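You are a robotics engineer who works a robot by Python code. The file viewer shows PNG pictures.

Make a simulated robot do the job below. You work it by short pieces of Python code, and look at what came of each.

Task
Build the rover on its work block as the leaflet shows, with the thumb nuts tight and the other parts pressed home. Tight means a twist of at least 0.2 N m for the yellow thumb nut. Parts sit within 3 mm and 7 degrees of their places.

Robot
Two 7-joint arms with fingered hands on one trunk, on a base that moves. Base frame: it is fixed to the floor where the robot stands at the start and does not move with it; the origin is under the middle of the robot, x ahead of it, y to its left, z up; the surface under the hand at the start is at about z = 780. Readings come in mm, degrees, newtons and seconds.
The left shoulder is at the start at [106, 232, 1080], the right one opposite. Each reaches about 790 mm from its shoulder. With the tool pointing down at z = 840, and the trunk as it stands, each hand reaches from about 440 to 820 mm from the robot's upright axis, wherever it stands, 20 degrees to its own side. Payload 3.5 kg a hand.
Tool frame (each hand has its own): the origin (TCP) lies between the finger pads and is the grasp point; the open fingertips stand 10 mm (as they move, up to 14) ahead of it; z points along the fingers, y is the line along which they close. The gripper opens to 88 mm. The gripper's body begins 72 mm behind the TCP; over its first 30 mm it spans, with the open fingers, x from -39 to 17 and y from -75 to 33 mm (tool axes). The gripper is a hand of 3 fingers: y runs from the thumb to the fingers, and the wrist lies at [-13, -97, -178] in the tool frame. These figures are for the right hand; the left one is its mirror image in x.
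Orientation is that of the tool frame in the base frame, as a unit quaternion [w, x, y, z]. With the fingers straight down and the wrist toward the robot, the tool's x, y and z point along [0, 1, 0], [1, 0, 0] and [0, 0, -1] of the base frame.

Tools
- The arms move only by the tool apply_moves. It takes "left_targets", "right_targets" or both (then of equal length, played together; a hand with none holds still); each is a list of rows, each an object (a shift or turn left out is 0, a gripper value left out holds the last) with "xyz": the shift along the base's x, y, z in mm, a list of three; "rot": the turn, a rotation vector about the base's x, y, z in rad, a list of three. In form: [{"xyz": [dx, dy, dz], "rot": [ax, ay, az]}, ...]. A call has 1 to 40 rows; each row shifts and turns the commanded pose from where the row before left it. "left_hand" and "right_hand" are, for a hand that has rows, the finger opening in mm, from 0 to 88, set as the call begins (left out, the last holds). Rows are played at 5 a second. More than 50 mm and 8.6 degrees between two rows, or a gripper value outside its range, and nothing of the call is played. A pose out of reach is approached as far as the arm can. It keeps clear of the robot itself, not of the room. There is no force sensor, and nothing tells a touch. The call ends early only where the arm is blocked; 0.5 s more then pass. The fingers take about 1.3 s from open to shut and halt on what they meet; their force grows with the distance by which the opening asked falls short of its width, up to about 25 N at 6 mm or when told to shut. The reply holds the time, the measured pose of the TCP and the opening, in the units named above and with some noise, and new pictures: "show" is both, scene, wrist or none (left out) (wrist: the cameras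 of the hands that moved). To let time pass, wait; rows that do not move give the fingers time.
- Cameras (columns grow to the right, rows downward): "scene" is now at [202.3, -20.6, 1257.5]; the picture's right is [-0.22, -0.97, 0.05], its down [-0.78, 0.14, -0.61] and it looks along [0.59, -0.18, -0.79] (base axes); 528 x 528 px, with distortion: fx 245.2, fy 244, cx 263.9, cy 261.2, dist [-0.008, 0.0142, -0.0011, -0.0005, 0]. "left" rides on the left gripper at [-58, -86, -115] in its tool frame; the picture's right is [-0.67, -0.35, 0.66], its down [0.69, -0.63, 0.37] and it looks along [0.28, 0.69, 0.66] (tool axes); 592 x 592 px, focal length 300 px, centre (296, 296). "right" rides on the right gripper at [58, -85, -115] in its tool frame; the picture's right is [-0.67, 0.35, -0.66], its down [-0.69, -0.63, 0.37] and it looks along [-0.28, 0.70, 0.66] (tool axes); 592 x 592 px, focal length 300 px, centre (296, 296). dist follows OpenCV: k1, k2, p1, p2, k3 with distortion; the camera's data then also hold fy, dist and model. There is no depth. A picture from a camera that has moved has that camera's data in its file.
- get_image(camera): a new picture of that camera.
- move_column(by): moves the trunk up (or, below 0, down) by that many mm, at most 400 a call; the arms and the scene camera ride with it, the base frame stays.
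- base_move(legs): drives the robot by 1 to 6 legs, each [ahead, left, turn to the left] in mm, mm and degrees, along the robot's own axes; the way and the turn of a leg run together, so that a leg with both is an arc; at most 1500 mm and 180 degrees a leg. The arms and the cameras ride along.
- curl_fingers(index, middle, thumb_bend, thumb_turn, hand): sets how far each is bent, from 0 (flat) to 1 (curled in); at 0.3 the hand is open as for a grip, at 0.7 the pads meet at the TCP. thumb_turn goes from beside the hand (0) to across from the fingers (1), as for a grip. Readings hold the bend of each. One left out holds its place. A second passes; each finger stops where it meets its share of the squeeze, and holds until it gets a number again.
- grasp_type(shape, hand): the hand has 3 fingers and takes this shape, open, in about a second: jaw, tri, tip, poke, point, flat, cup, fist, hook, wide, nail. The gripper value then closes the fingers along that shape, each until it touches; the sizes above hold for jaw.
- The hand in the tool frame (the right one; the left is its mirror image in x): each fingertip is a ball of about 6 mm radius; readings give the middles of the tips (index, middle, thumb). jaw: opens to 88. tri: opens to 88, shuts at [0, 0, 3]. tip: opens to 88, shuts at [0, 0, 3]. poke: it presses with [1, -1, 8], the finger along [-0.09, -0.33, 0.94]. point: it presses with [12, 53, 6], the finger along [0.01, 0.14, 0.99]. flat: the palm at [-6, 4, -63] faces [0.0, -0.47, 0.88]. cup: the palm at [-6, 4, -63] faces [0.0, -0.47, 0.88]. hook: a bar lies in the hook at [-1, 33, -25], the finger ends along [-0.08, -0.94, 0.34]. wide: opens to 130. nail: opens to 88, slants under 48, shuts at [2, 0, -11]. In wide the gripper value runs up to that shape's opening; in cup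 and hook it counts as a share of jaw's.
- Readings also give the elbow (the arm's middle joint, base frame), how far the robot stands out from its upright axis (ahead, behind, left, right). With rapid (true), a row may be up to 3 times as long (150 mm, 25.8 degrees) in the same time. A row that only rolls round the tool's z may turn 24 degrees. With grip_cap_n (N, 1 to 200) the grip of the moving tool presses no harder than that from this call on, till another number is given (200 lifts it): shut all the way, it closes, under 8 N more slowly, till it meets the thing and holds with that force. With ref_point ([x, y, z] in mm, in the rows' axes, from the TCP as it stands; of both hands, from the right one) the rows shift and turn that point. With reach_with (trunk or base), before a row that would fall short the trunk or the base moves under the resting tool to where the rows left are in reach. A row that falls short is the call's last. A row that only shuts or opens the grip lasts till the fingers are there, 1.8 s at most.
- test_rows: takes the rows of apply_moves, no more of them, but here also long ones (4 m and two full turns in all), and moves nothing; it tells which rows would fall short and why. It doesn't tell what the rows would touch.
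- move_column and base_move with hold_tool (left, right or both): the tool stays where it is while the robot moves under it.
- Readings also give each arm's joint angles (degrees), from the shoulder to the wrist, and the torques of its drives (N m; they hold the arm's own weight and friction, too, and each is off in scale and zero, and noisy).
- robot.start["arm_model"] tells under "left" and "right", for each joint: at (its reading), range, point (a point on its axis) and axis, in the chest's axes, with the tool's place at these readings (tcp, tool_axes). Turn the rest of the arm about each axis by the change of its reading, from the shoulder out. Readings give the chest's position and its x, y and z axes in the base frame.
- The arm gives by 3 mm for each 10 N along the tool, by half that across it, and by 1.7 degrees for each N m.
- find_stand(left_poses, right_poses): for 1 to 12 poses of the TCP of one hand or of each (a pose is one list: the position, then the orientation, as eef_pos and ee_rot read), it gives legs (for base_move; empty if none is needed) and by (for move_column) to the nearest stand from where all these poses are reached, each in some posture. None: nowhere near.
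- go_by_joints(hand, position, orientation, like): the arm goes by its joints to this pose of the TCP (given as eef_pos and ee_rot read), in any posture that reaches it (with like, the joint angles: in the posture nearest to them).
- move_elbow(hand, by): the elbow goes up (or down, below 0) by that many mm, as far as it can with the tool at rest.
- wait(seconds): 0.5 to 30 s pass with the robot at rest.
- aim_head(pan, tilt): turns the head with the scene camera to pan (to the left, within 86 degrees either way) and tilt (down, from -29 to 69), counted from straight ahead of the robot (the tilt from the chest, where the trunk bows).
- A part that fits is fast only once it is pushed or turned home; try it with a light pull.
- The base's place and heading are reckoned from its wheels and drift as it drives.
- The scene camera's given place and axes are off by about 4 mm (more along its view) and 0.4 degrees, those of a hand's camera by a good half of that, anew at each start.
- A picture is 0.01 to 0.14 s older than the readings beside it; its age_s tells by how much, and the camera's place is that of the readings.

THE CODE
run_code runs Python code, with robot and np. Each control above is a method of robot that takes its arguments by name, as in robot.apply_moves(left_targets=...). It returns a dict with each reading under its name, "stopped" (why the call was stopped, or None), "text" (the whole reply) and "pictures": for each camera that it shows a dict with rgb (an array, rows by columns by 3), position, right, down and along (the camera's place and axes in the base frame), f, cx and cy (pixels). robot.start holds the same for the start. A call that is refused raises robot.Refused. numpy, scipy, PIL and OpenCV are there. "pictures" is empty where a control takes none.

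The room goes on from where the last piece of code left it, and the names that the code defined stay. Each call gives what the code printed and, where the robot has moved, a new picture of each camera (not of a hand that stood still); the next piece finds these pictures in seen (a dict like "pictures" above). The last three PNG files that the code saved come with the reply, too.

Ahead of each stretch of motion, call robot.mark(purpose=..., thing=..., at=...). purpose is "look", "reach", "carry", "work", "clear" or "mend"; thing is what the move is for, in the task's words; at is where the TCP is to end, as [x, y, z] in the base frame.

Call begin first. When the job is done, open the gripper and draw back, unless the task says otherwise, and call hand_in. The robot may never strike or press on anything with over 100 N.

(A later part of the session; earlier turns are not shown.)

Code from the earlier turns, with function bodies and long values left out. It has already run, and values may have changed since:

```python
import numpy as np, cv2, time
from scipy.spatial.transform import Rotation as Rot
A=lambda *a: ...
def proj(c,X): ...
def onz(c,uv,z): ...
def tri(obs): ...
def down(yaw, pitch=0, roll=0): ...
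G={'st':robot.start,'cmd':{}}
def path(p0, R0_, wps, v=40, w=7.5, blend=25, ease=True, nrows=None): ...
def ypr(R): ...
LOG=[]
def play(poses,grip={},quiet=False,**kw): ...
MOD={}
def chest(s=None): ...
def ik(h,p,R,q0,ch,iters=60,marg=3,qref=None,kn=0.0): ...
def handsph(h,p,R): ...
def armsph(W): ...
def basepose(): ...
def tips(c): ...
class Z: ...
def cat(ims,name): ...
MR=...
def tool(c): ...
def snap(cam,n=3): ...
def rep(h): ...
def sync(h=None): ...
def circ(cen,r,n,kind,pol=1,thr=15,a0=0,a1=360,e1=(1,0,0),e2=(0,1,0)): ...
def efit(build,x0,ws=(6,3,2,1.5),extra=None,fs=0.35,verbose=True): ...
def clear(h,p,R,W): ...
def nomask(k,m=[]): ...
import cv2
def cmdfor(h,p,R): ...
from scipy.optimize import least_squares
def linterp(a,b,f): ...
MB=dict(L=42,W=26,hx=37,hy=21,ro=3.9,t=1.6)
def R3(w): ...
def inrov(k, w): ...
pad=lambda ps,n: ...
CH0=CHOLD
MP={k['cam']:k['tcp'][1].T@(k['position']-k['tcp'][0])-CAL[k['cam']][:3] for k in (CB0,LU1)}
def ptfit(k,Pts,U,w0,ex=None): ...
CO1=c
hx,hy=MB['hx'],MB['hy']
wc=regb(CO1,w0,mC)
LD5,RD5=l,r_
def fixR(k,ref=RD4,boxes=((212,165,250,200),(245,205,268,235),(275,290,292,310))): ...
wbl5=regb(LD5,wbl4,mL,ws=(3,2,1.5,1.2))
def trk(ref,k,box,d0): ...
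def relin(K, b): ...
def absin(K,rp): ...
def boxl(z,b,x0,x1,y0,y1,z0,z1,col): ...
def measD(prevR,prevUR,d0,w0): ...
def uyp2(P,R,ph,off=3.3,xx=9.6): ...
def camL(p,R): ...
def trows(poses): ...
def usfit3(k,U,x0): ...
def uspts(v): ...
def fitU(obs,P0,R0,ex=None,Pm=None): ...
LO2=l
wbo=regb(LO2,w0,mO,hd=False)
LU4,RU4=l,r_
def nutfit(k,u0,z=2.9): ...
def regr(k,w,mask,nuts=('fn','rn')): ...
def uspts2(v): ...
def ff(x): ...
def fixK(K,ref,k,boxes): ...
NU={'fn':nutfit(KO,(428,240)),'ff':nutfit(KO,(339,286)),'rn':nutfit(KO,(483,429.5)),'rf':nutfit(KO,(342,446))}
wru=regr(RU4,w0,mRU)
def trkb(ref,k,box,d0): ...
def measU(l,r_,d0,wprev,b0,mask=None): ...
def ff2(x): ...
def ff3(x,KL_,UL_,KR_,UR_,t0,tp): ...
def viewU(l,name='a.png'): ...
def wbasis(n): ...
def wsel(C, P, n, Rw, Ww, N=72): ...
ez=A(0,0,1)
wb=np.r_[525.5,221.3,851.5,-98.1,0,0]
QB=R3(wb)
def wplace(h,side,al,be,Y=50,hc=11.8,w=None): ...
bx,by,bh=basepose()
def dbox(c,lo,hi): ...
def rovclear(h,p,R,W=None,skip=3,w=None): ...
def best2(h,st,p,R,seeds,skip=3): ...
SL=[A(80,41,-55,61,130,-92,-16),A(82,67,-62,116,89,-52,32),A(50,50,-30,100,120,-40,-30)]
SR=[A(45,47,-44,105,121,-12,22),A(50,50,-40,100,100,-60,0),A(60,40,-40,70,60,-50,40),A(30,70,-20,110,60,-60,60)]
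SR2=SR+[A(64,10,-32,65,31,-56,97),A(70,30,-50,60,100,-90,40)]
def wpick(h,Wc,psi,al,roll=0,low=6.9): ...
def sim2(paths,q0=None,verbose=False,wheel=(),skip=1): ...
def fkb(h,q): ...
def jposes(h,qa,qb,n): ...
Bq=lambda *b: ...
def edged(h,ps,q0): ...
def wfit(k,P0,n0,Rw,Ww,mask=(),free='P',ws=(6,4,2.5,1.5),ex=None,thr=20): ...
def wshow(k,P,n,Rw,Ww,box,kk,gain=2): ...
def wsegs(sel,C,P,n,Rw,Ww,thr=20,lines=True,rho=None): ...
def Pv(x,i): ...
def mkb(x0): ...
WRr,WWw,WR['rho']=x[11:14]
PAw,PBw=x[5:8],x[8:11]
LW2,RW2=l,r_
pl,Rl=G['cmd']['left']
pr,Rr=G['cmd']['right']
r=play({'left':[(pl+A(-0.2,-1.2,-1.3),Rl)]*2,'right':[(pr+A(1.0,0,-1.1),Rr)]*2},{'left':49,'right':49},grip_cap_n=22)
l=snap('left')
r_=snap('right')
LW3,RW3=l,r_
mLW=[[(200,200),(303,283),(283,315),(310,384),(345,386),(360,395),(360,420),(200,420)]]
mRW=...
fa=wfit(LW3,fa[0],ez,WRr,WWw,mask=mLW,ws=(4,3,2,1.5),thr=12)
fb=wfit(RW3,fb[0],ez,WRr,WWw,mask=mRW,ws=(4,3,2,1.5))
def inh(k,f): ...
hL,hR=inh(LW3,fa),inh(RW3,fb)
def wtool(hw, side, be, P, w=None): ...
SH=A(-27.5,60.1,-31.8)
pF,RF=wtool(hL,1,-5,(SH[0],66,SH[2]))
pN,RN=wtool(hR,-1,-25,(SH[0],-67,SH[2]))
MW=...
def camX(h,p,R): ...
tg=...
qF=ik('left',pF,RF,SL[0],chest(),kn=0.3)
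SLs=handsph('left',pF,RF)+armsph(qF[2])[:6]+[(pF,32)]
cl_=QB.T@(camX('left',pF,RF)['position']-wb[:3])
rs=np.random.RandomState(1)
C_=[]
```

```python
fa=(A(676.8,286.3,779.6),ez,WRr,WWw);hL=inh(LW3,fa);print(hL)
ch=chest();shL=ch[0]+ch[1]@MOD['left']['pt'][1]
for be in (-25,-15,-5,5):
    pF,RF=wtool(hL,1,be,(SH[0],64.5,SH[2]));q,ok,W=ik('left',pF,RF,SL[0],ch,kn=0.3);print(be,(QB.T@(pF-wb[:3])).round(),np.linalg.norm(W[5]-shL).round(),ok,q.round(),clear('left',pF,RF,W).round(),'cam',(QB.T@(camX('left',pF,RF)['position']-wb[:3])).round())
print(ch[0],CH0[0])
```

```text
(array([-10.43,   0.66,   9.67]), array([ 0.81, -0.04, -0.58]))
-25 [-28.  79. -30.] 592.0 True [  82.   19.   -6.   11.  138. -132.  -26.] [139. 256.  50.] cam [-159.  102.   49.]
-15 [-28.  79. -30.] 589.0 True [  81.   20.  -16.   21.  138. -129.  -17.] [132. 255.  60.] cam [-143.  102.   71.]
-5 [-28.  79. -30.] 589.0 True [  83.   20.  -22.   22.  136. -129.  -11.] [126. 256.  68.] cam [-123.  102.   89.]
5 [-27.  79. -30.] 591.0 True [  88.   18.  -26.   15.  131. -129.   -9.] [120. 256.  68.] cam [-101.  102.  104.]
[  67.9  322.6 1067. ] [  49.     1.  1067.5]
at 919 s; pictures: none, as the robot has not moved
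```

```python
pO,RO=Bq(66,86,52),down(32,-12,-6)
k=camX('right',pO,RO);print('obs cam',(QB.T@(k['position']-wb[:3])).round(),proj(k,A(tg)).round())
for dx,dy,dh in ((0,0,-6),(0,0,-9),(0,0,-12),(0,30,-9),(10,50,-10),(0,60,-12)):
    st=(bx+dx,by+dy,bh+dh);print((dx,dy,dh))
    print('   far',[(be,o[0],o[-1]) for be in (-10,0) for o in [best2('left',st,*wtool(hL,1,be,(SH[0],66,SH[2])),SL[:1])] if o])
    print('   near',[(be,o[0],o[2][2],o[-1]) for be in (-30,-15,0,15) for o in [best2('right',st,*wtool(hR,-1,be,(SH[0],-67,SH[2])),SR[1:3])] if o])
    print('   obs',best2('right',st,pO,RO,SR2[1:],0))
```

```text
obs cam [ 52.  -6. 175.] [[162. 223.]
 [186. 248.]
 [188. 209.]
 [179. 183.]
 [169. 185.]
 [ 97. 178.]
 [129. 145.]]
(0, 0, -6)
   far [(-10, 17, [70, 34, -27, 43, 147, -121, -9]), (0, 19, [74, 34, -33, 43, 145, -122, -2])]
   near [(-30, 23, 38, [72, 20, -76, 121, 42, -96, -4]), (-15, 20, 44, [70, 26, -77, 124, 30, -78, 1]), (0, 20, 48, [49, 25, -63, 124, 22, -62, -15]), (15, 22, 38, [39, 25, -56, 122, 16, -42, -21])]
   obs (40, 43, [85, 377, 165], 230, 53, [97, 20, -57, 64, 98, -91, 28])
(0, 0, -9)
   far [(-10, 15, [66, 39, -28, 50, 149, -118, -8]), (0, 17, [70, 40, -35, 50, 147, -119, -2])]
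   near [(-30, 25, 38, [78, 18, -80, 119, 43, -91, -2]), (-15, 23, 44, [62, 21, -70, 121, 31, -78, -12]), (0, 22, 48, [65, 28, -75, 122, 17, -59, 3]), (15, 24, 38, [41, 22, -58, 120, 18, -41, -23])]
   obs (38, 38, [85, 377, 165], 212, 53, [99, 15, -56, 58, 97, -90, 24])
(0, 0, -12)
   far [(-10, 13, [62, 45, -27, 56, 151, -115, -8]), (0, 15, [66, 46, -35, 56, 149, -116, -2])]
   near [(-30, 28, 38, [75, 15, -77, 116, 42, -90, -9]), (-15, 25, 44, [74, 21, -79, 119, 31, -73, -2]), (0, 25, 48, [53, 20, -65, 119, 24, -58, -19]), (15, 27, 38, [43, 20, -59, 117, 20, -40, -25])]
   obs (32, 32, [85, 377, 165], 191, 53, [101, 9, -55, 51, 97, -89, 20])
(0, 30, -9)
   far [(-10, 19, [69, 34, -26, 44, 145, -119, -8]), (0, 21, [73, 35, -32, 44, 143, -120, -2])]
   near [(-30, 23, 38, [71, 23, -74, 121, 42, -90, -10]), (-15, 21, 44, [60, 26, -67, 123, 33, -74, -16]), (0, 21, 48, [49, 27, -60, 123, 26, -57, -22]), (15, 23, 38, [40, 27, -55, 121, 24, -38, -28])]
   obs (40, 41, [85, 377, 165], 223, 53, [97, 18, -55, 58, 98, -91, 21])
(10, 50, -10)
   far [(-10, 21, [68, 34, -26, 48, 143, -115, -8]), (0, 22, [73, 35, -33, 47, 142, -116, -1])]
   near [(-30, 20, 38, [69, 25, -73, 124, 42, -89, -13]), (-15, 18, 44, [58, 29, -65, 126, 34, -73, -19]), (0, 19, 48, [48, 30, -59, 125, 29, -55, -25]), (15, 21, 38, [39, 30, -53, 123, 28, -37, -32])]
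   obs (40, 43, [85, 377, 165], 230, 53, [97, 20, -55, 61, 99, -91, 21])
(0, 60, -12)
   far [(-10, 21, [69, 35, -24, 45, 143, -116, -8]), (0, 23, [73, 35, -31, 43, 141, -118, -2])]
   near [(-30, 23, 38, [70, 25, -72, 121, 42, -85, -17]), (-15, 22, 44, [59, 28, -65, 122, 36, -69, -23]), (0, 22, 48, [50, 29, -58, 122, 32, -52, -29]), (15, 25, 38, [42, 29, -54, 119, 32, -34, -35])]
   obs (38, 38, [85, 377, 165], 212, 53, [99, 15, -53, 51, 98, -90, 14])
at 919 s; pictures: none, as the robot has not moved
```

```python
pF,RF=wtool(hL,1,-3,(SH[0],66,SH[2]))
pl,Rl=G['cmd']['left'];pr,Rr=G['cmd']['right']
midL=(Bq(-58,118,5),linterp((pl,Rl),(pF,RF),0.55)[1])
psr=path(pr,Rr,[(pr+ez*25,Rr),(Bq(36,150,20),linterp((pr,Rr),(pO,RO),0.25)[1]),(pO,RO)],v=26,blend=14)
psl=path(pl,Rl,[(pl+ez*28,Rl),midL],v=14,blend=8,nrows=len(psr))
q=sim2({'left':psl,'right':psr},verbose=True,wheel=('left','right'),skip=0)
n=max(len(psl),len(psr));print(trows({'left':pad(psl,n),'right':pad(psr,n)}))
print(edged('right',psr,G['st']['right_joint angles']))
```

```text
0 [-85, 138, -54] [1, 48, 197, 364, 21, 15, 319] [31, 183, -46] [1, 25, 58, 299, 59, 23, 197] 59
1 [-85, 138, -46] [1, 50, 197, 364, 28, 15, 319] [32, 180, -28] [1, 28, 55, 301, 78, 38, 205] 59
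2 [-85, 138, -37] [1, 50, 197, 364, 37, 15, 320] [33, 170, -11] [1, 36, 52, 307, 97, 48, 218] 59
3 [-85, 137, -30] [1, 51, 197, 364, 48, 17, 320] [35, 159, 5] [1, 45, 52, 314, 115, 61, 231] 60
4 [-82, 135, -26] [1, 51, 194, 365, 59, 19, 321] [37, 149, 19] [1, 50, 54, 321, 131, 66, 241] 62
5 [-80, 134, -23] [1, 50, 190, 366, 72, 23, 321] [40, 142, 24] [1, 53, 56, 326, 137, 64, 247] 62
6 [-77, 132, -19] [1, 49, 187, 366, 84, 27, 321] [43, 136, 27] [1, 56, 58, 330, 141, 63, 251] 60
7 [-74, 130, -16] [1, 47, 183, 361, 90, 31, 320] [46, 129, 31] [1, 57, 61, 336, 146, 62, 254] 57
8 [-72, 128, -13] [1, 45, 180, 353, 97, 33, 319] [49, 122, 34] [1, 58, 65, 341, 150, 62, 256] 55
9 [-69, 126, -9] [1, 42, 177, 345, 103, 36, 317] [52, 115, 37] [1, 58, 69, 348, 153, 62, 257] 53
10 [-67, 124, -6] [1, 40, 173, 336, 108, 39, 314] [56, 108, 41] [1, 58, 73, 355, 156, 61, 258] 52
11 [-64, 122, -3] [1, 37, 170, 327, 113, 42, 311] [59, 101, 44] [1, 58, 78, 362, 159, 58, 259] 52
12 [-61, 120, 1] [1, 34, 167, 318, 118, 45, 308] [62, 95, 48] [1, 58, 82, 368, 162, 55, 260] 52
13 [-59, 119, 3] [1, 32, 164, 310, 121, 48, 305] [65, 89, 50] [1, 58, 83, 374, 164, 53, 260] 48
14 [-58, 118, 5] [1, 31, 163, 306, 122, 49, 302] [66, 86, 52] [1, 58, 85, 377, 165, 53, 260] 46
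rows 15 [ok,joint,easel,wall,table,rover,self] {'left': [1, 31, 163, 306, 21, 15, 302], 'right': [1, 25, 52, 299, 59, 23, 197], 'd': 46} {'left': [76, 46, -45, 67, 133, -89, -42], 'right': [102, 35, -72, 75, 105, -80, 32]}
every row is in reach
left fingertips at the last pose, as now bent (base frame): [[633.0, 234.0, 857.0], [645.0, 227.0, 859.0], [664.0, 293.0, 851.0]]
right fingertips at the last pose, as now bent (base frame): [[628.0, 165.0, 893.0], [635.0, 153.0, 896.0], [573.0, 125.0, 910.0]]
[66, 61, 57, 56, 57, 58, 59, 62, 64, 68, 71, 74, 78, 81, 83]
at 919 s; pictures: scene
```

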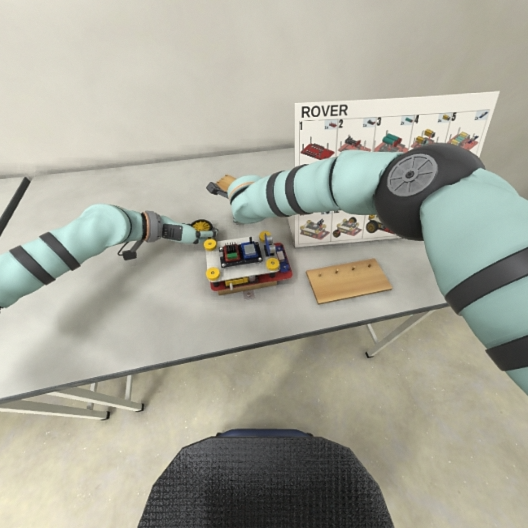

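```python
robot.mark(purpose='carry',thing='the two wheels',at=[float(v) for v in pF])
r=play({'left':psl,'right':psr},grip_cap_n=22)
print(r['left_fingertips'],r['right_fingertips'])
if not r['stopped'] and r['left_gripper_width']>54 and r['right_gripper_width']>54:
    cb=dict(G['cmd'])
    r=robot.base_move(legs=[[0,0,-8.5]],hold_tool='both');G['st']=r;LOG.append(r);print(r['stopped'],basepose());rep('left');rep('right')
l=snap('left');r_=snap('right');LW4,RW4=l,r_
```

```text
t=923.3 left p=[651.1 263.3 857.3] ypr=[-114.     6.1    5. ] err=[0.6 1.2 0.8] rerr=[ 0.1  0.1 -0.3] w=51.8 q=[86, 53, -66, 70, 145, -76, -50] stop=None
t=923.3 right p=[599.6 144.5 903.3] ypr=[ 32.1 -12.4  -6.2] err=[-1.8  0.7 -0.2] rerr=[-0.4  0.3  0.1] w=52.8 q=[118, 36, -98, 75, 119, -61, 26] stop=None
[[-5.0, 32.8, 3.4], [9.6, 33.6, 3.3], [-0.3, -32.7, 2.1]] [[4.6, 32.2, 4.7], [-9.5, 33.8, 2.6], [0.2, -33.5, 2.8]]
at 923 s; pictures: scene, right, left
```

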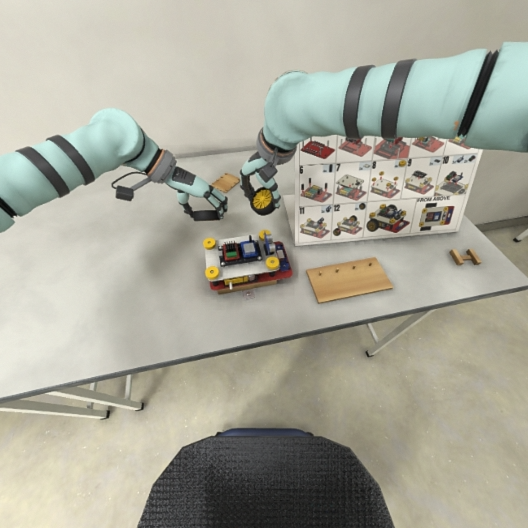

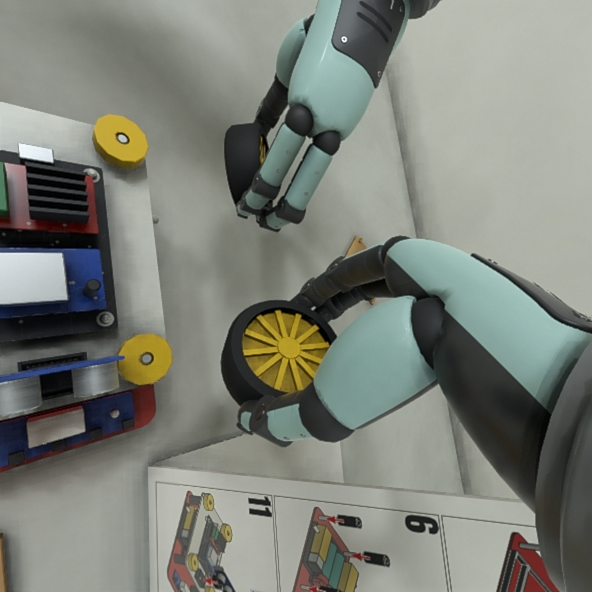

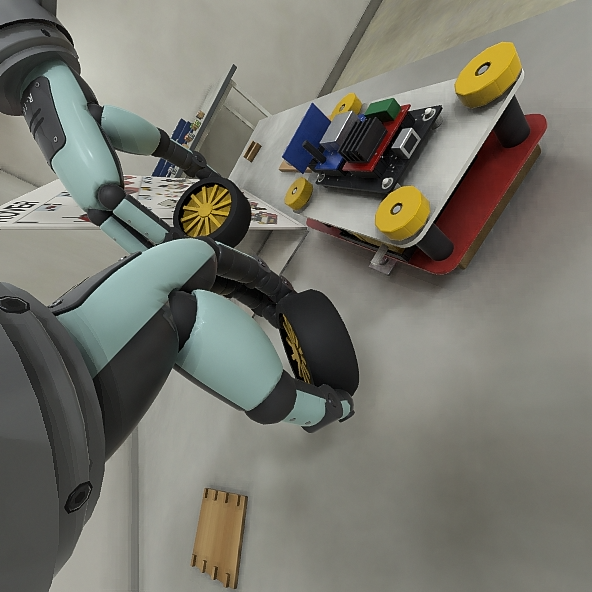

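```python
def wnow(k,hw): p,R=tool(k);return p+R@hw[0],R@hw[1]
fb=wfit(RW4,*wnow(RW4,hR),WRr,WWw,mask=mRW,free='P',ws=(4,3,2,1.5));print(inh(RW4,fb),hR)
fa=wfit(LW4,*wnow(LW4,hL),WRr,WWw,mask=mLW,free='Pn',ws=(5,3,2,1.5),thr=12);print(inh(LW4,fa),hL)
cat([wshow(LW4,*fa,(260,270,390,420),6,2.3).im,wshow(RW4,*fb,(205,285,355,435),6,2.3).im],'a.png')
wshow(RW4,*fa,(200,100,320,250),6,2).save('b.png')
```

```text
fit [ 0.51  0.7  -1.36 -0.   -0.   -0.    0.  ] n 38 / 81 med 0.2 sd [0.16 0.05 0.32 0.01 0.01 0.01 0.01]
(array([-7.26,  1.17, 13.96]), array([ 0.47,  0.01, -0.88])) (array([-7.7 ,  0.09, 12.84]), array([ 0.47,  0.01, -0.88]))
fit [-0.08 -0.99 -1.44  0.46  3.44 -0.   -0.  ] n 32 / 80 med 0.06 sd [0.26 0.69 0.68 0.53 0.46 0.01 0.01]
(array([-10.24,   1.44,  11.23]), array([ 0.78, -0.01, -0.63])) (array([-10.43,   0.66,   9.67]), array([ 0.81, -0.04, -0.58]))
at 923 s; pictures: a.png, b.png
```

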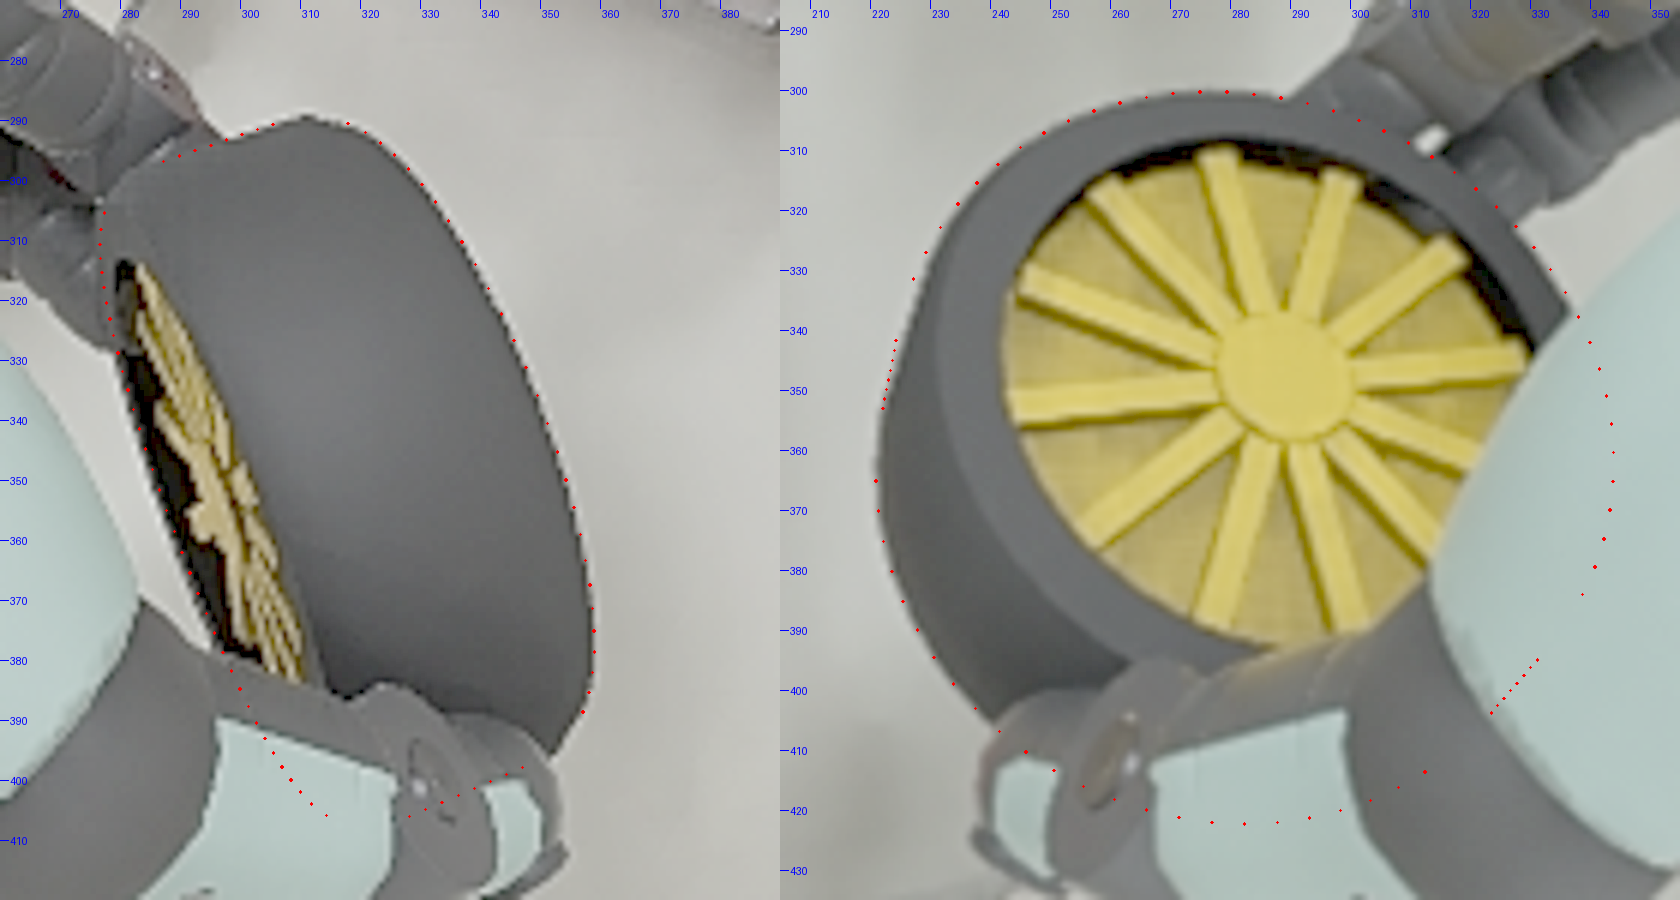

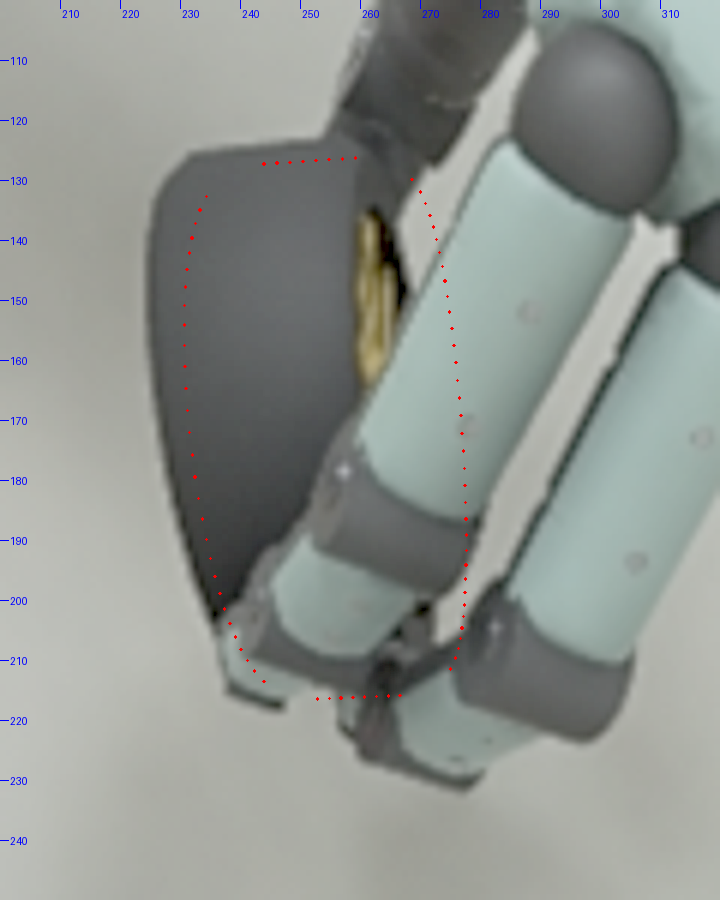

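```python
hL,hR=inh(LW4,fa),inh(RW4,fb)
r=robot.base_move(legs=[[0,0,-8.5]],hold_tool='both');G['st']=r;LOG.append(r);print(r['stopped'],basepose());rep('left');rep('right');print(r['text'][:600])
print(r['left_fingertips'],r['right_fingertips'])
l=snap('left');r_=snap('right');LW5,RW5=l,r_
```

```text
None [ 21.1 337.  -27.5]
t=925.7 left p=[651.3 267.3 856.4] ypr=[-113.6    6.4    5.1] err=[ 0.8  5.3 -0.1] rerr=[-0.1  0.2  0.1] w=51.9 q=[78, 68, -63, 81, 146, -71, -51] stop=None
t=925.7 right p=[601.2 146.3 903.5] ypr=[ 32.1 -12.3  -6.1] err=[-0.2  2.5  0. ] rerr=[-0.3  0.2  0.1] w=52.6 q=[117, 21, -93, 60, 122, -66, 18] stop=None
t: 925.7
left_eef_pos: [651.2, 266.5, 856.7]
left_ee_rot: [0.064, 0.977, -0.202, 0.031]
left_gripper_width: 51.9
left_shape: wide
left_bend: [0.45, 0.46, 0.48, 0.99]
left_fingertips: [[-5.0, 32.8, 3.4], [9.1, 33.0, 3.1], [0.4, -33.4, 2.3]]
left_joint angles: [77.9, 68.5, -63.3, 80.9, 145.8, -71.1, -50.7]
left_joint torques: [13.82, 7.16, 5.31, -0.19, 0.41, 0.32, 0.09]
left_elbow: [508.6, 596.5, 1054.5]
right_eef_pos: [602.4, 145.1, 902.2]
right_ee_rot: [-0.004, 0.475, 0.872, -0.12]
right_gripper_width: 52.6
right_shape: wide
right_bend: [0.45, 0.46, 0.48, 1.0]
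right_fingertips: [[4.6, 32.2, 4.
[[-5.0, 32.8, 3.4], [9.1, 33.0, 3.1], [0.4, -33.4, 2.3]] [[4.6, 32.2, 4.7], [-9.5, 33.8, 2.6], [0.2, -33.5, 2.8]]
at 926 s; pictures: scene, left
```

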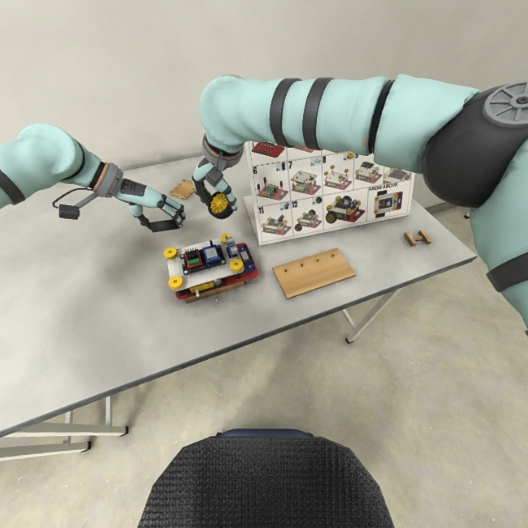

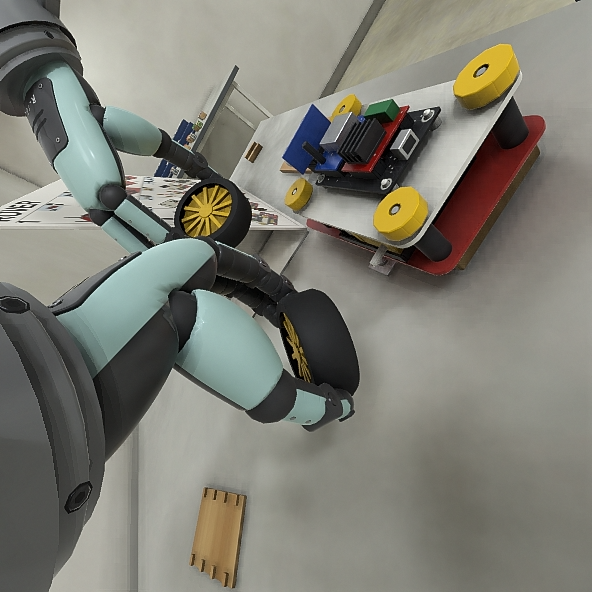

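```python
sync()
Z(LW5,(275,40,535,290),4,1.6).save('a.png');Z(RW5,(0,100,190,400),3.6,1.6).save('b.png')
cat([Z(LW5,(355,230,415,285),12,1.8,ticks=5).im,Z(RW5,(135,195,180,245),14,1.6,ticks=5).im],'c.png')
```

```text
at 926 s; pictures: a.png, b.png, c.png
```

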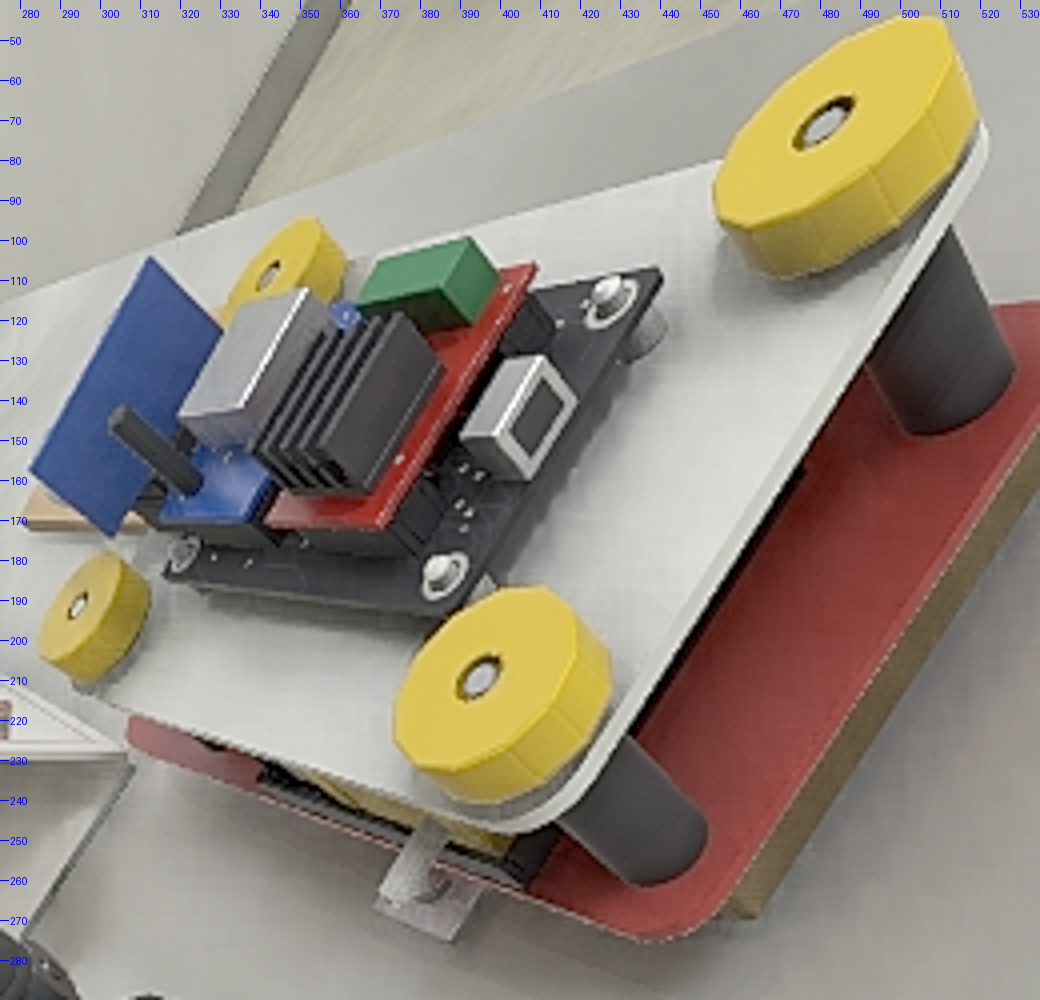

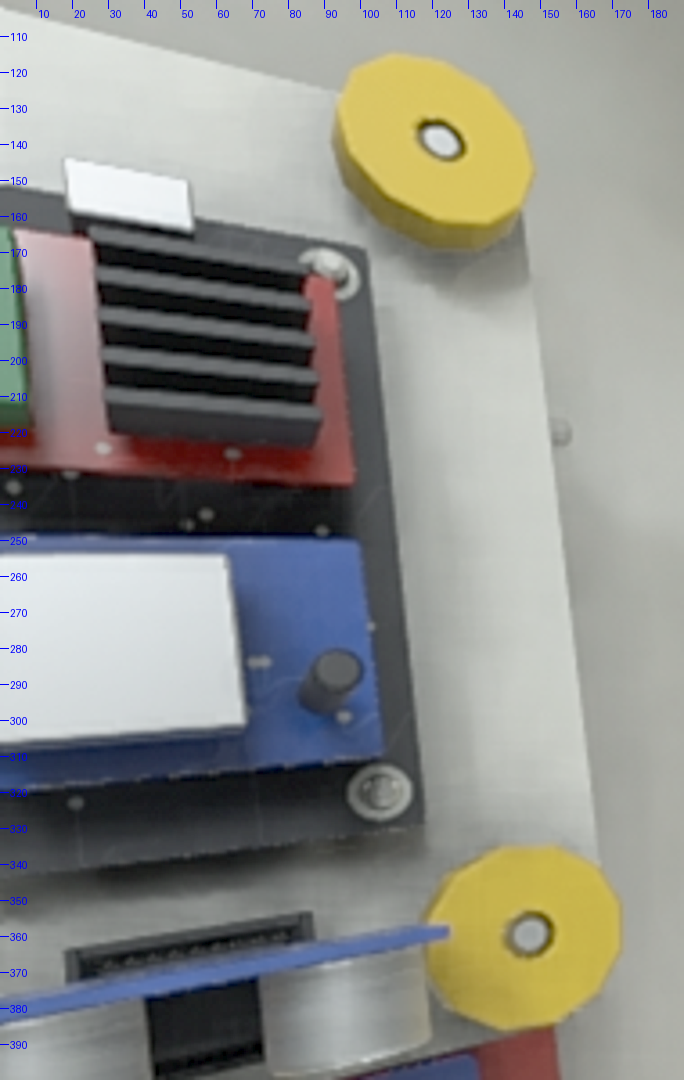

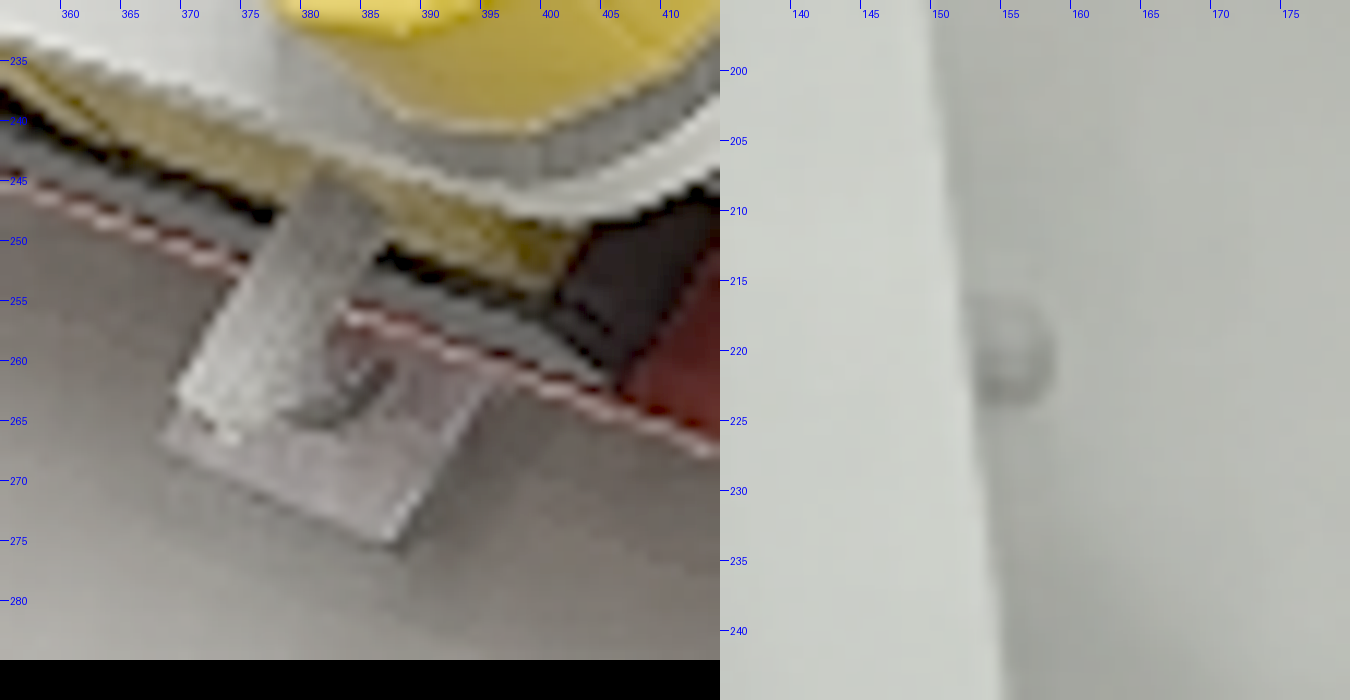

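```python
LM={'a':A(-hx,-hy,0),'b':A(-hx,hy,0),'c':A(hx,-hy,0),'d':A(hx,hy,0)};LM.update(NU)
def circpx(K,name,u0=None,mask=()):
    P=LM[name].copy()
    if u0 is not None: P=onz(K,u0,P[2])
    sg=(lambda w:circ(A(w[0],w[1],P[2]),MB['ro'],20,'gray',1,25)) if len(name)==1 else (lambda w:circ(A(w[0],w[1],P[2]),3.26,20,'yel',-1,20))
    x=efit(lambda w:[(nomask(K,list(mask)),[sg(w)])],P[:2],ws=(2,1.3),verbose=False);ok=G['E'][0][2].mean()
    return proj(K,A(x[0],x[1],P[2])),ok
def reglm(k,w0,picks,ex=lambda w:w[4:6]*1.0,quiet=False):
    # picks: name -> rough pixel (or None to use the projection)
    if any(u is not None for u in picks.values()): w0=ptfit(k,LM,{n:u for n,u in picks.items() if u is not None},w0,ex=lambda w:np.r_[w[4:6]*2,(w[:3]-w0[:3])*0.02])
    K=inrov(k,w0);U_={}
    for n,u in picks.items():
        uu,ok=circpx(K,n,u)
        if ok>0.5: U_[n]=uu
        else: print('  weak',n,ok)
    w=ptfit(k,LM,U_,w0,ex=ex);return w,U_
VW={}
VW['LW5']=(LW5,*reglm(LW5,wb,{'rn':(481,71),'rf':(394.7,209.3),'ff':(294.3,191.7),'fn':(342.3,108.7),'a':(427.7,115.3),'b':(386.2,184.3),'d':(320.7,178)}))
VW['RW5']=(RW5,*reglm(RW5,wb,{'rf':(122.5,138.5),'ff':(147,359.5),'b':(91,176),'d':(105.7,320)},ex=lambda w:np.r_[w[4:6]*3]))
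VW['LO2']=(LO2,*reglm(LO2,wbo,{n:None for n in('a','b','c','fn','ff','rn','rf')}))
VW['LD5']=(LD5,*reglm(LD5,wbl5,{n:None for n in('a','b','c','fn','rn','rf')}))
VW['RU4']=(RU4,*reglm(RU4,wru,{'a':(188,423.7),'c':(271.3,433.7),'fn':(289,467.6),'rn':(149,440.5),'rf':(211,359.5)}))
VW['CO1']=(CO1,*reglm(CO1,wc,{'a':(259.3,218.1),'c':(287.5,300.2),'rn':(238,185.7),'rf':(299.5,214.5),'b':(293.5,231)}))
names=list(LM);keys=list(VW)
EXT={'sN':{'LO2':(541.3,376),'RU4':(186.7,514)},'sF':{'LW5':(373.3,265.3),'RW5':(157.6,220.2)}}
def ba(x):
    P={n:x[3*i:3*i+3] for i,n in enumerate(names)};o=[];j=3*len(names)
    for i,kk in enumerate(keys):
        k,w0,U_=VW[kk];w=x[j+6*i:j+6*i+6];o+=[proj(k,w[:3]+R3(w)@P[n])-u for n,u in U_.items()];o.append(w[4:6]*0.8)
    for n in 'abcd': o.append((P[n]-LM[n])*A(1.5,1.5,3))
    zs=A([P[n][2] for n in NU]);o.append((zs-zs.mean())*1.0)
    return np.concatenate(o)
s_=least_squares(ba,np.r_[np.concatenate([LM[n] for n in names]),np.concatenate([VW[k][1] for k in keys])],loss='soft_l1',f_scale=0.4);x=s_.x
print('rms',np.sqrt(np.mean(s_.fun**2)).round(2),np.abs(s_.fun).max().round(1))
LM={n:x[3*i:3*i+3].copy() for i,n in enumerate(names)};print({n:p.round(1) for n,p in LM.items()})
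WV={kk:x[3*len(names)+6*i:][:6].copy() for i,kk in enumerate(keys)};print({k:v.round(1) for k,v in WV.items()})
for n,ob in EXT.items(): print(n,tri([(inrov(VW[k][0],WV[k]),u) for k,u in ob.items()]))
```

```text
ptfit [527.41 223.05 851.45 -97.42   0.1    0.14] 1.52
ptfit [527.4  222.99 851.21 -97.39   0.3    0.18] 1.24
ptfit [524.27 222.14 851.63 -96.87   0.27   0.1 ] 1.44
ptfit [524.23 222.1  851.6  -96.85   0.13   0.05] 1.6
ptfit [527.42 221.35 852.51 -98.21   0.19   0.18] 0.47
ptfit [524.37 220.76 851.06 -98.15   0.25   0.12] 0.54
ptfit [525.1  221.4  850.2  -98.25  -0.    -0.11] 1.47
ptfit [525.21 221.66 849.84 -98.26   0.08   0.18] 1.29
ptfit [520.14 221.12 852.08 -97.23   0.01   0.08] 1.13
  weak b 0.35
ptfit [521.03 221.43 851.27 -97.25   0.34   0.16] 1.18
rms 0.09 0.3
{'a': array([-36.4, -20.6,  -0. ]), 'b': array([-36.4,  20.6,   0. ]), 'c': array([ 36.4, -20.5,  -0. ]), 'd': array([36.4, 20.5, -0. ]), 'fn': array([ 58.7, -37.4,   3.8]), 'ff': array([58.7, 36. ,  3.9]), 'rn': array([-58.1, -37.6,   3.8]), 'rf': array([-58.4,  35.8,   4. ])}
{'LW5': array([527.4, 222.1, 850.3, -97.3,   0.2,   0.2]), 'RW5': array([524.4, 221.8, 851.1, -96.9,   0.1,   0. ]), 'LO2': array([527.9, 220.7, 851.5, -98.2,   0.1,   0.1]), 'LD5': array([524.8, 220.1, 850.1, -98.1,   0.2,   0. ]), 'RU4': array([525.5, 221. , 849.4, -98.2,  -0. ,   0. ]), 'CO1': array([522.1, 221.6, 850.3, -97.6,  -0. ,   0.1])}
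sN (array([-28.23, -60.74, -31.07]), [0.5, 0.4])
sF (array([-28.56,  59.75, -31.38]), [0.1, 0.1])
at 926 s; pictures: none, as the robot has not moved
```

```python
SF=A(-28.5,59.75,-31.3);SN=A(-28.3,-60.7,-31.2);wl5,wr5=WV['LW5'],WV['RW5']
def wfit2(obs,P0,n0,ws=(4,3,2,1.3),ex=None,thr=12):
    a,b,n0=wbasis(n0)
    def un(x):
        n=n0+a*x[3]/57.3+b*x[4]/57.3;return P0+x[:3],n/np.linalg.norm(n),WRr,WWw
    x=np.zeros(5)
    for w_ in (ws[:2],ws[2:]):
        sls=[wsel(k['position'],*un(x),N=96) for k in obs]
        x=efit(lambda x:[(k,wsegs(sl,k['position'],*un(x),thr=thr)) for k,sl in zip(obs,sls)],x,ws=w_,extra=lambda x:np.r_[x[3:]*0.02,ex(*un(x)[:2]) if ex else []],verbose=w_==ws[2:])
    return un(x)
KL_=nomask(inrov(LW5,wl5),mLW);KR_=nomask(inrov(RW5,wr5),[[(252,100),(330,100),(330,240),(232,240),(232,203),(262,165)]])
P,n=wnow(LW5,hL);Q=R3(wl5);f5=wfit2([KL_,KR_],Q.T@(P-wl5[:3]),Q.T@n,ws=(6,4,2,1.3))
hL=inh(LW5,(wl5[:3]+Q@f5[0],Q@f5[1]));print(hL)
cat([wshow(KL_,*f5,(260,270,390,420),6,2.3).im,wshow(KR_,*f5,(200,100,320,250),6,2).im],'a.png')
pF,RF=wtool(hL,1,-3,(SF[0],65,SF[2]),wl5);cF=cmdfor('left',pF,RF)
pl,Rl=G['cmd']['left']
psl=path(pl,Rl,[(cF[0]+Q@A(-3,14,8),linterp((pl,Rl),cF,0.92)[1]),cF],v=14,blend=8)
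q=sim2({'left':psl},verbose=True,wheel=('left','right'),skip=3);print(trows({'left':psl}))
```

```text
fit [ 0.62  0.2   0.08 -1.02  1.99] n 81 / 206 med 0.13 sd [0.08 0.1  0.06 0.23 0.14]
(array([-9.87,  1.99, 11.24]), array([ 0.76, -0.04, -0.65]))
0 [-61, 116, 3] [1, 18, 165, 300, 120, 72, 343] [64, 85, 52] [1, 44, 87, 378, 165, 92, 210] 47
1 [-58, 113, 0] [1, 16, 161, 290, 116, 72, 339] [64, 85, 52] [1, 44, 87, 378, 165, 92, 209] 44
2 [-53, 110, -5] [1, 13, 155, 278, 110, 71, 332] [64, 85, 52] [1, 43, 87, 378, 165, 92, 209] 39
3 [-49, 106, -9] [1, 10, 149, 266, 103, 71, 325] [64, 85, 52] [1, 43, 87, 378, 165, 92, 208] 36
4 [-44, 102, -13] [1, 7, 144, 255, 95, 70, 317] [64, 85, 52] [1, 43, 87, 378, 165, 92, 207] 34
5 [-40, 99, -18] [1, 5, 138, 245, 86, 70, 306] [64, 85, 52] [1, 43, 87, 378, 165, 92, 206] 34
6 [-36, 94, -22] [1, 5, 133, 238, 76, 67, 295] [64, 85, 52] [1, 43, 87, 378, 165, 92, 208] 36
7 [-33, 86, -27] [1, 5, 131, 241, 68, 61, 292] [64, 85, 52] [1, 42, 87, 378, 165, 92, 209] 36
8 [-32, 81, -30] [1, 7, 129, 244, 64, 56, 290] [64, 85, 52] [1, 42, 87, 378, 165, 92, 210] 36
rows 9 [ok,joint,easel,wall,table,rover,self] {'left': [1, 5, 129, 238, 64, 56, 290], 'right': [1, 42, 87, 378, 165, 92, 206], 'd': 34} {'left': [74, 40, -42, 42, 157, -119, -6], 'right': [106, 19, -71, 59, 106, -80, 24]}
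every row is in reach
left fingertips at the last pose, as now bent (base frame): [[598.0, 209.0, 825.0], [609.0, 207.0, 816.0], [613.0, 273.0, 819.0]]
at 926 s; pictures: scene, a.png
```

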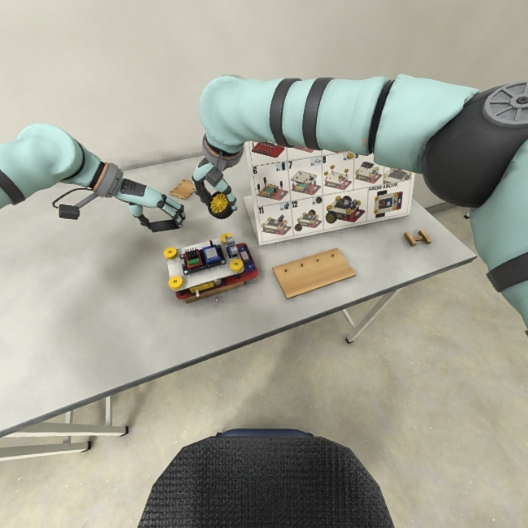

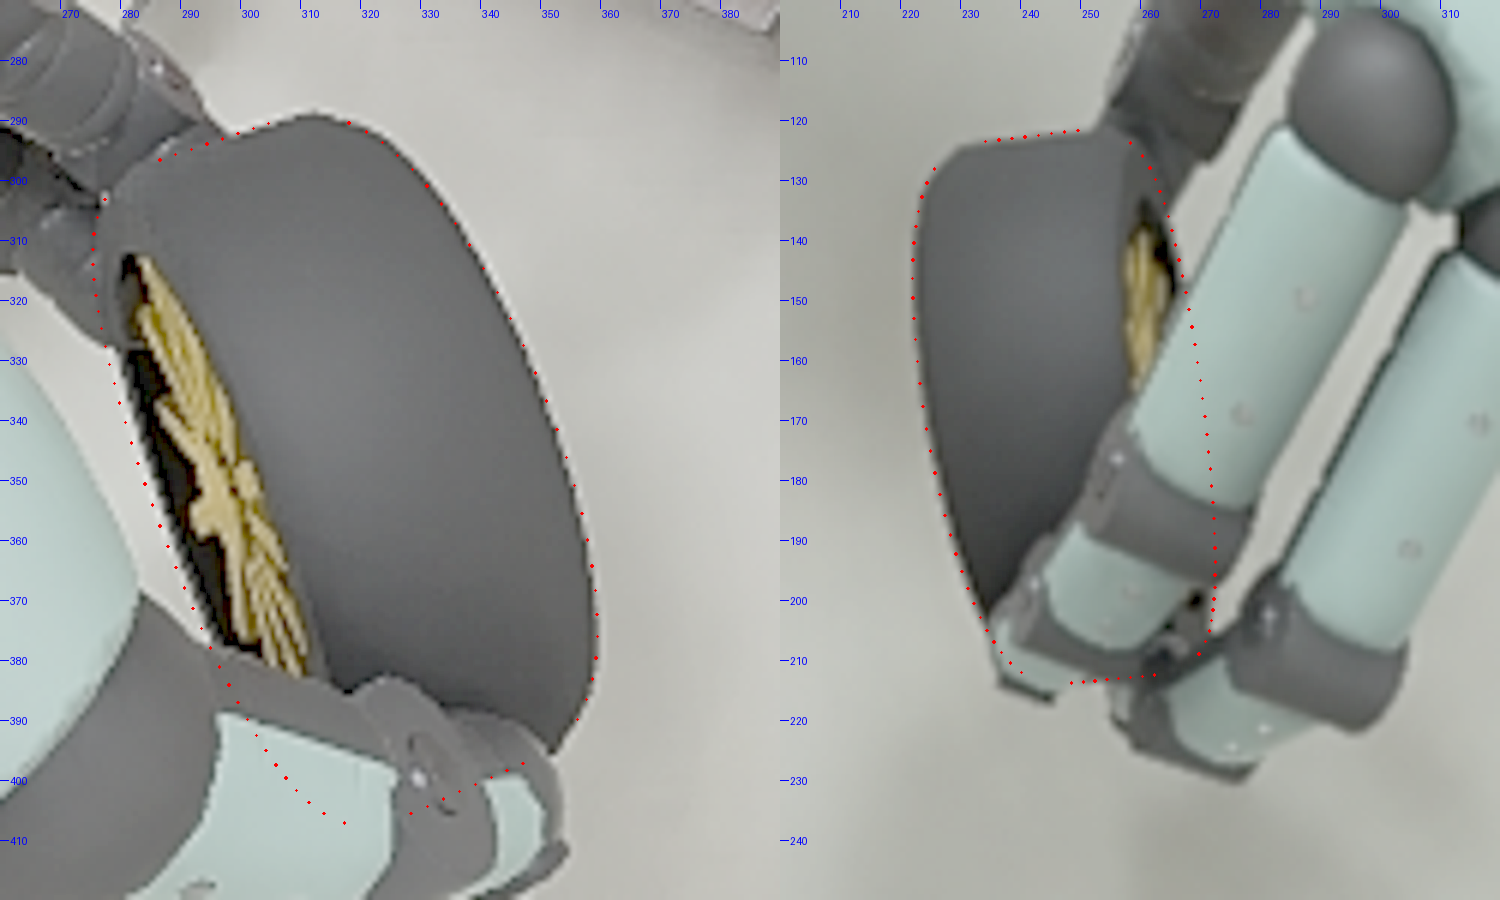

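```python
robot.mark(purpose='carry',thing='far wheel',at=[float(v) for v in pF-Q@A(0,14,0)])
r=play({'left':psl},grip_cap_n=22);rF0=r
l=snap('left');r_=snap('right');LW6,RW6=l,r_
Z(l,(240,170,440,430),4,1.9).save('a.png');Z(r_,(100,120,260,320),5,1.9).save('b.png')
```

```text
t=928.7 left p=[609.6 240.8 821.7] ypr=[-99.7   3.  -40.1] err=[-1.  -1.   0.3] rerr=[-0.2  0.1  0.1] w=52.0 q=[75, 43, -50, 46, 162, -114, -9] stop=None
at 929 s; pictures: scene, left, a.png, b.png
```

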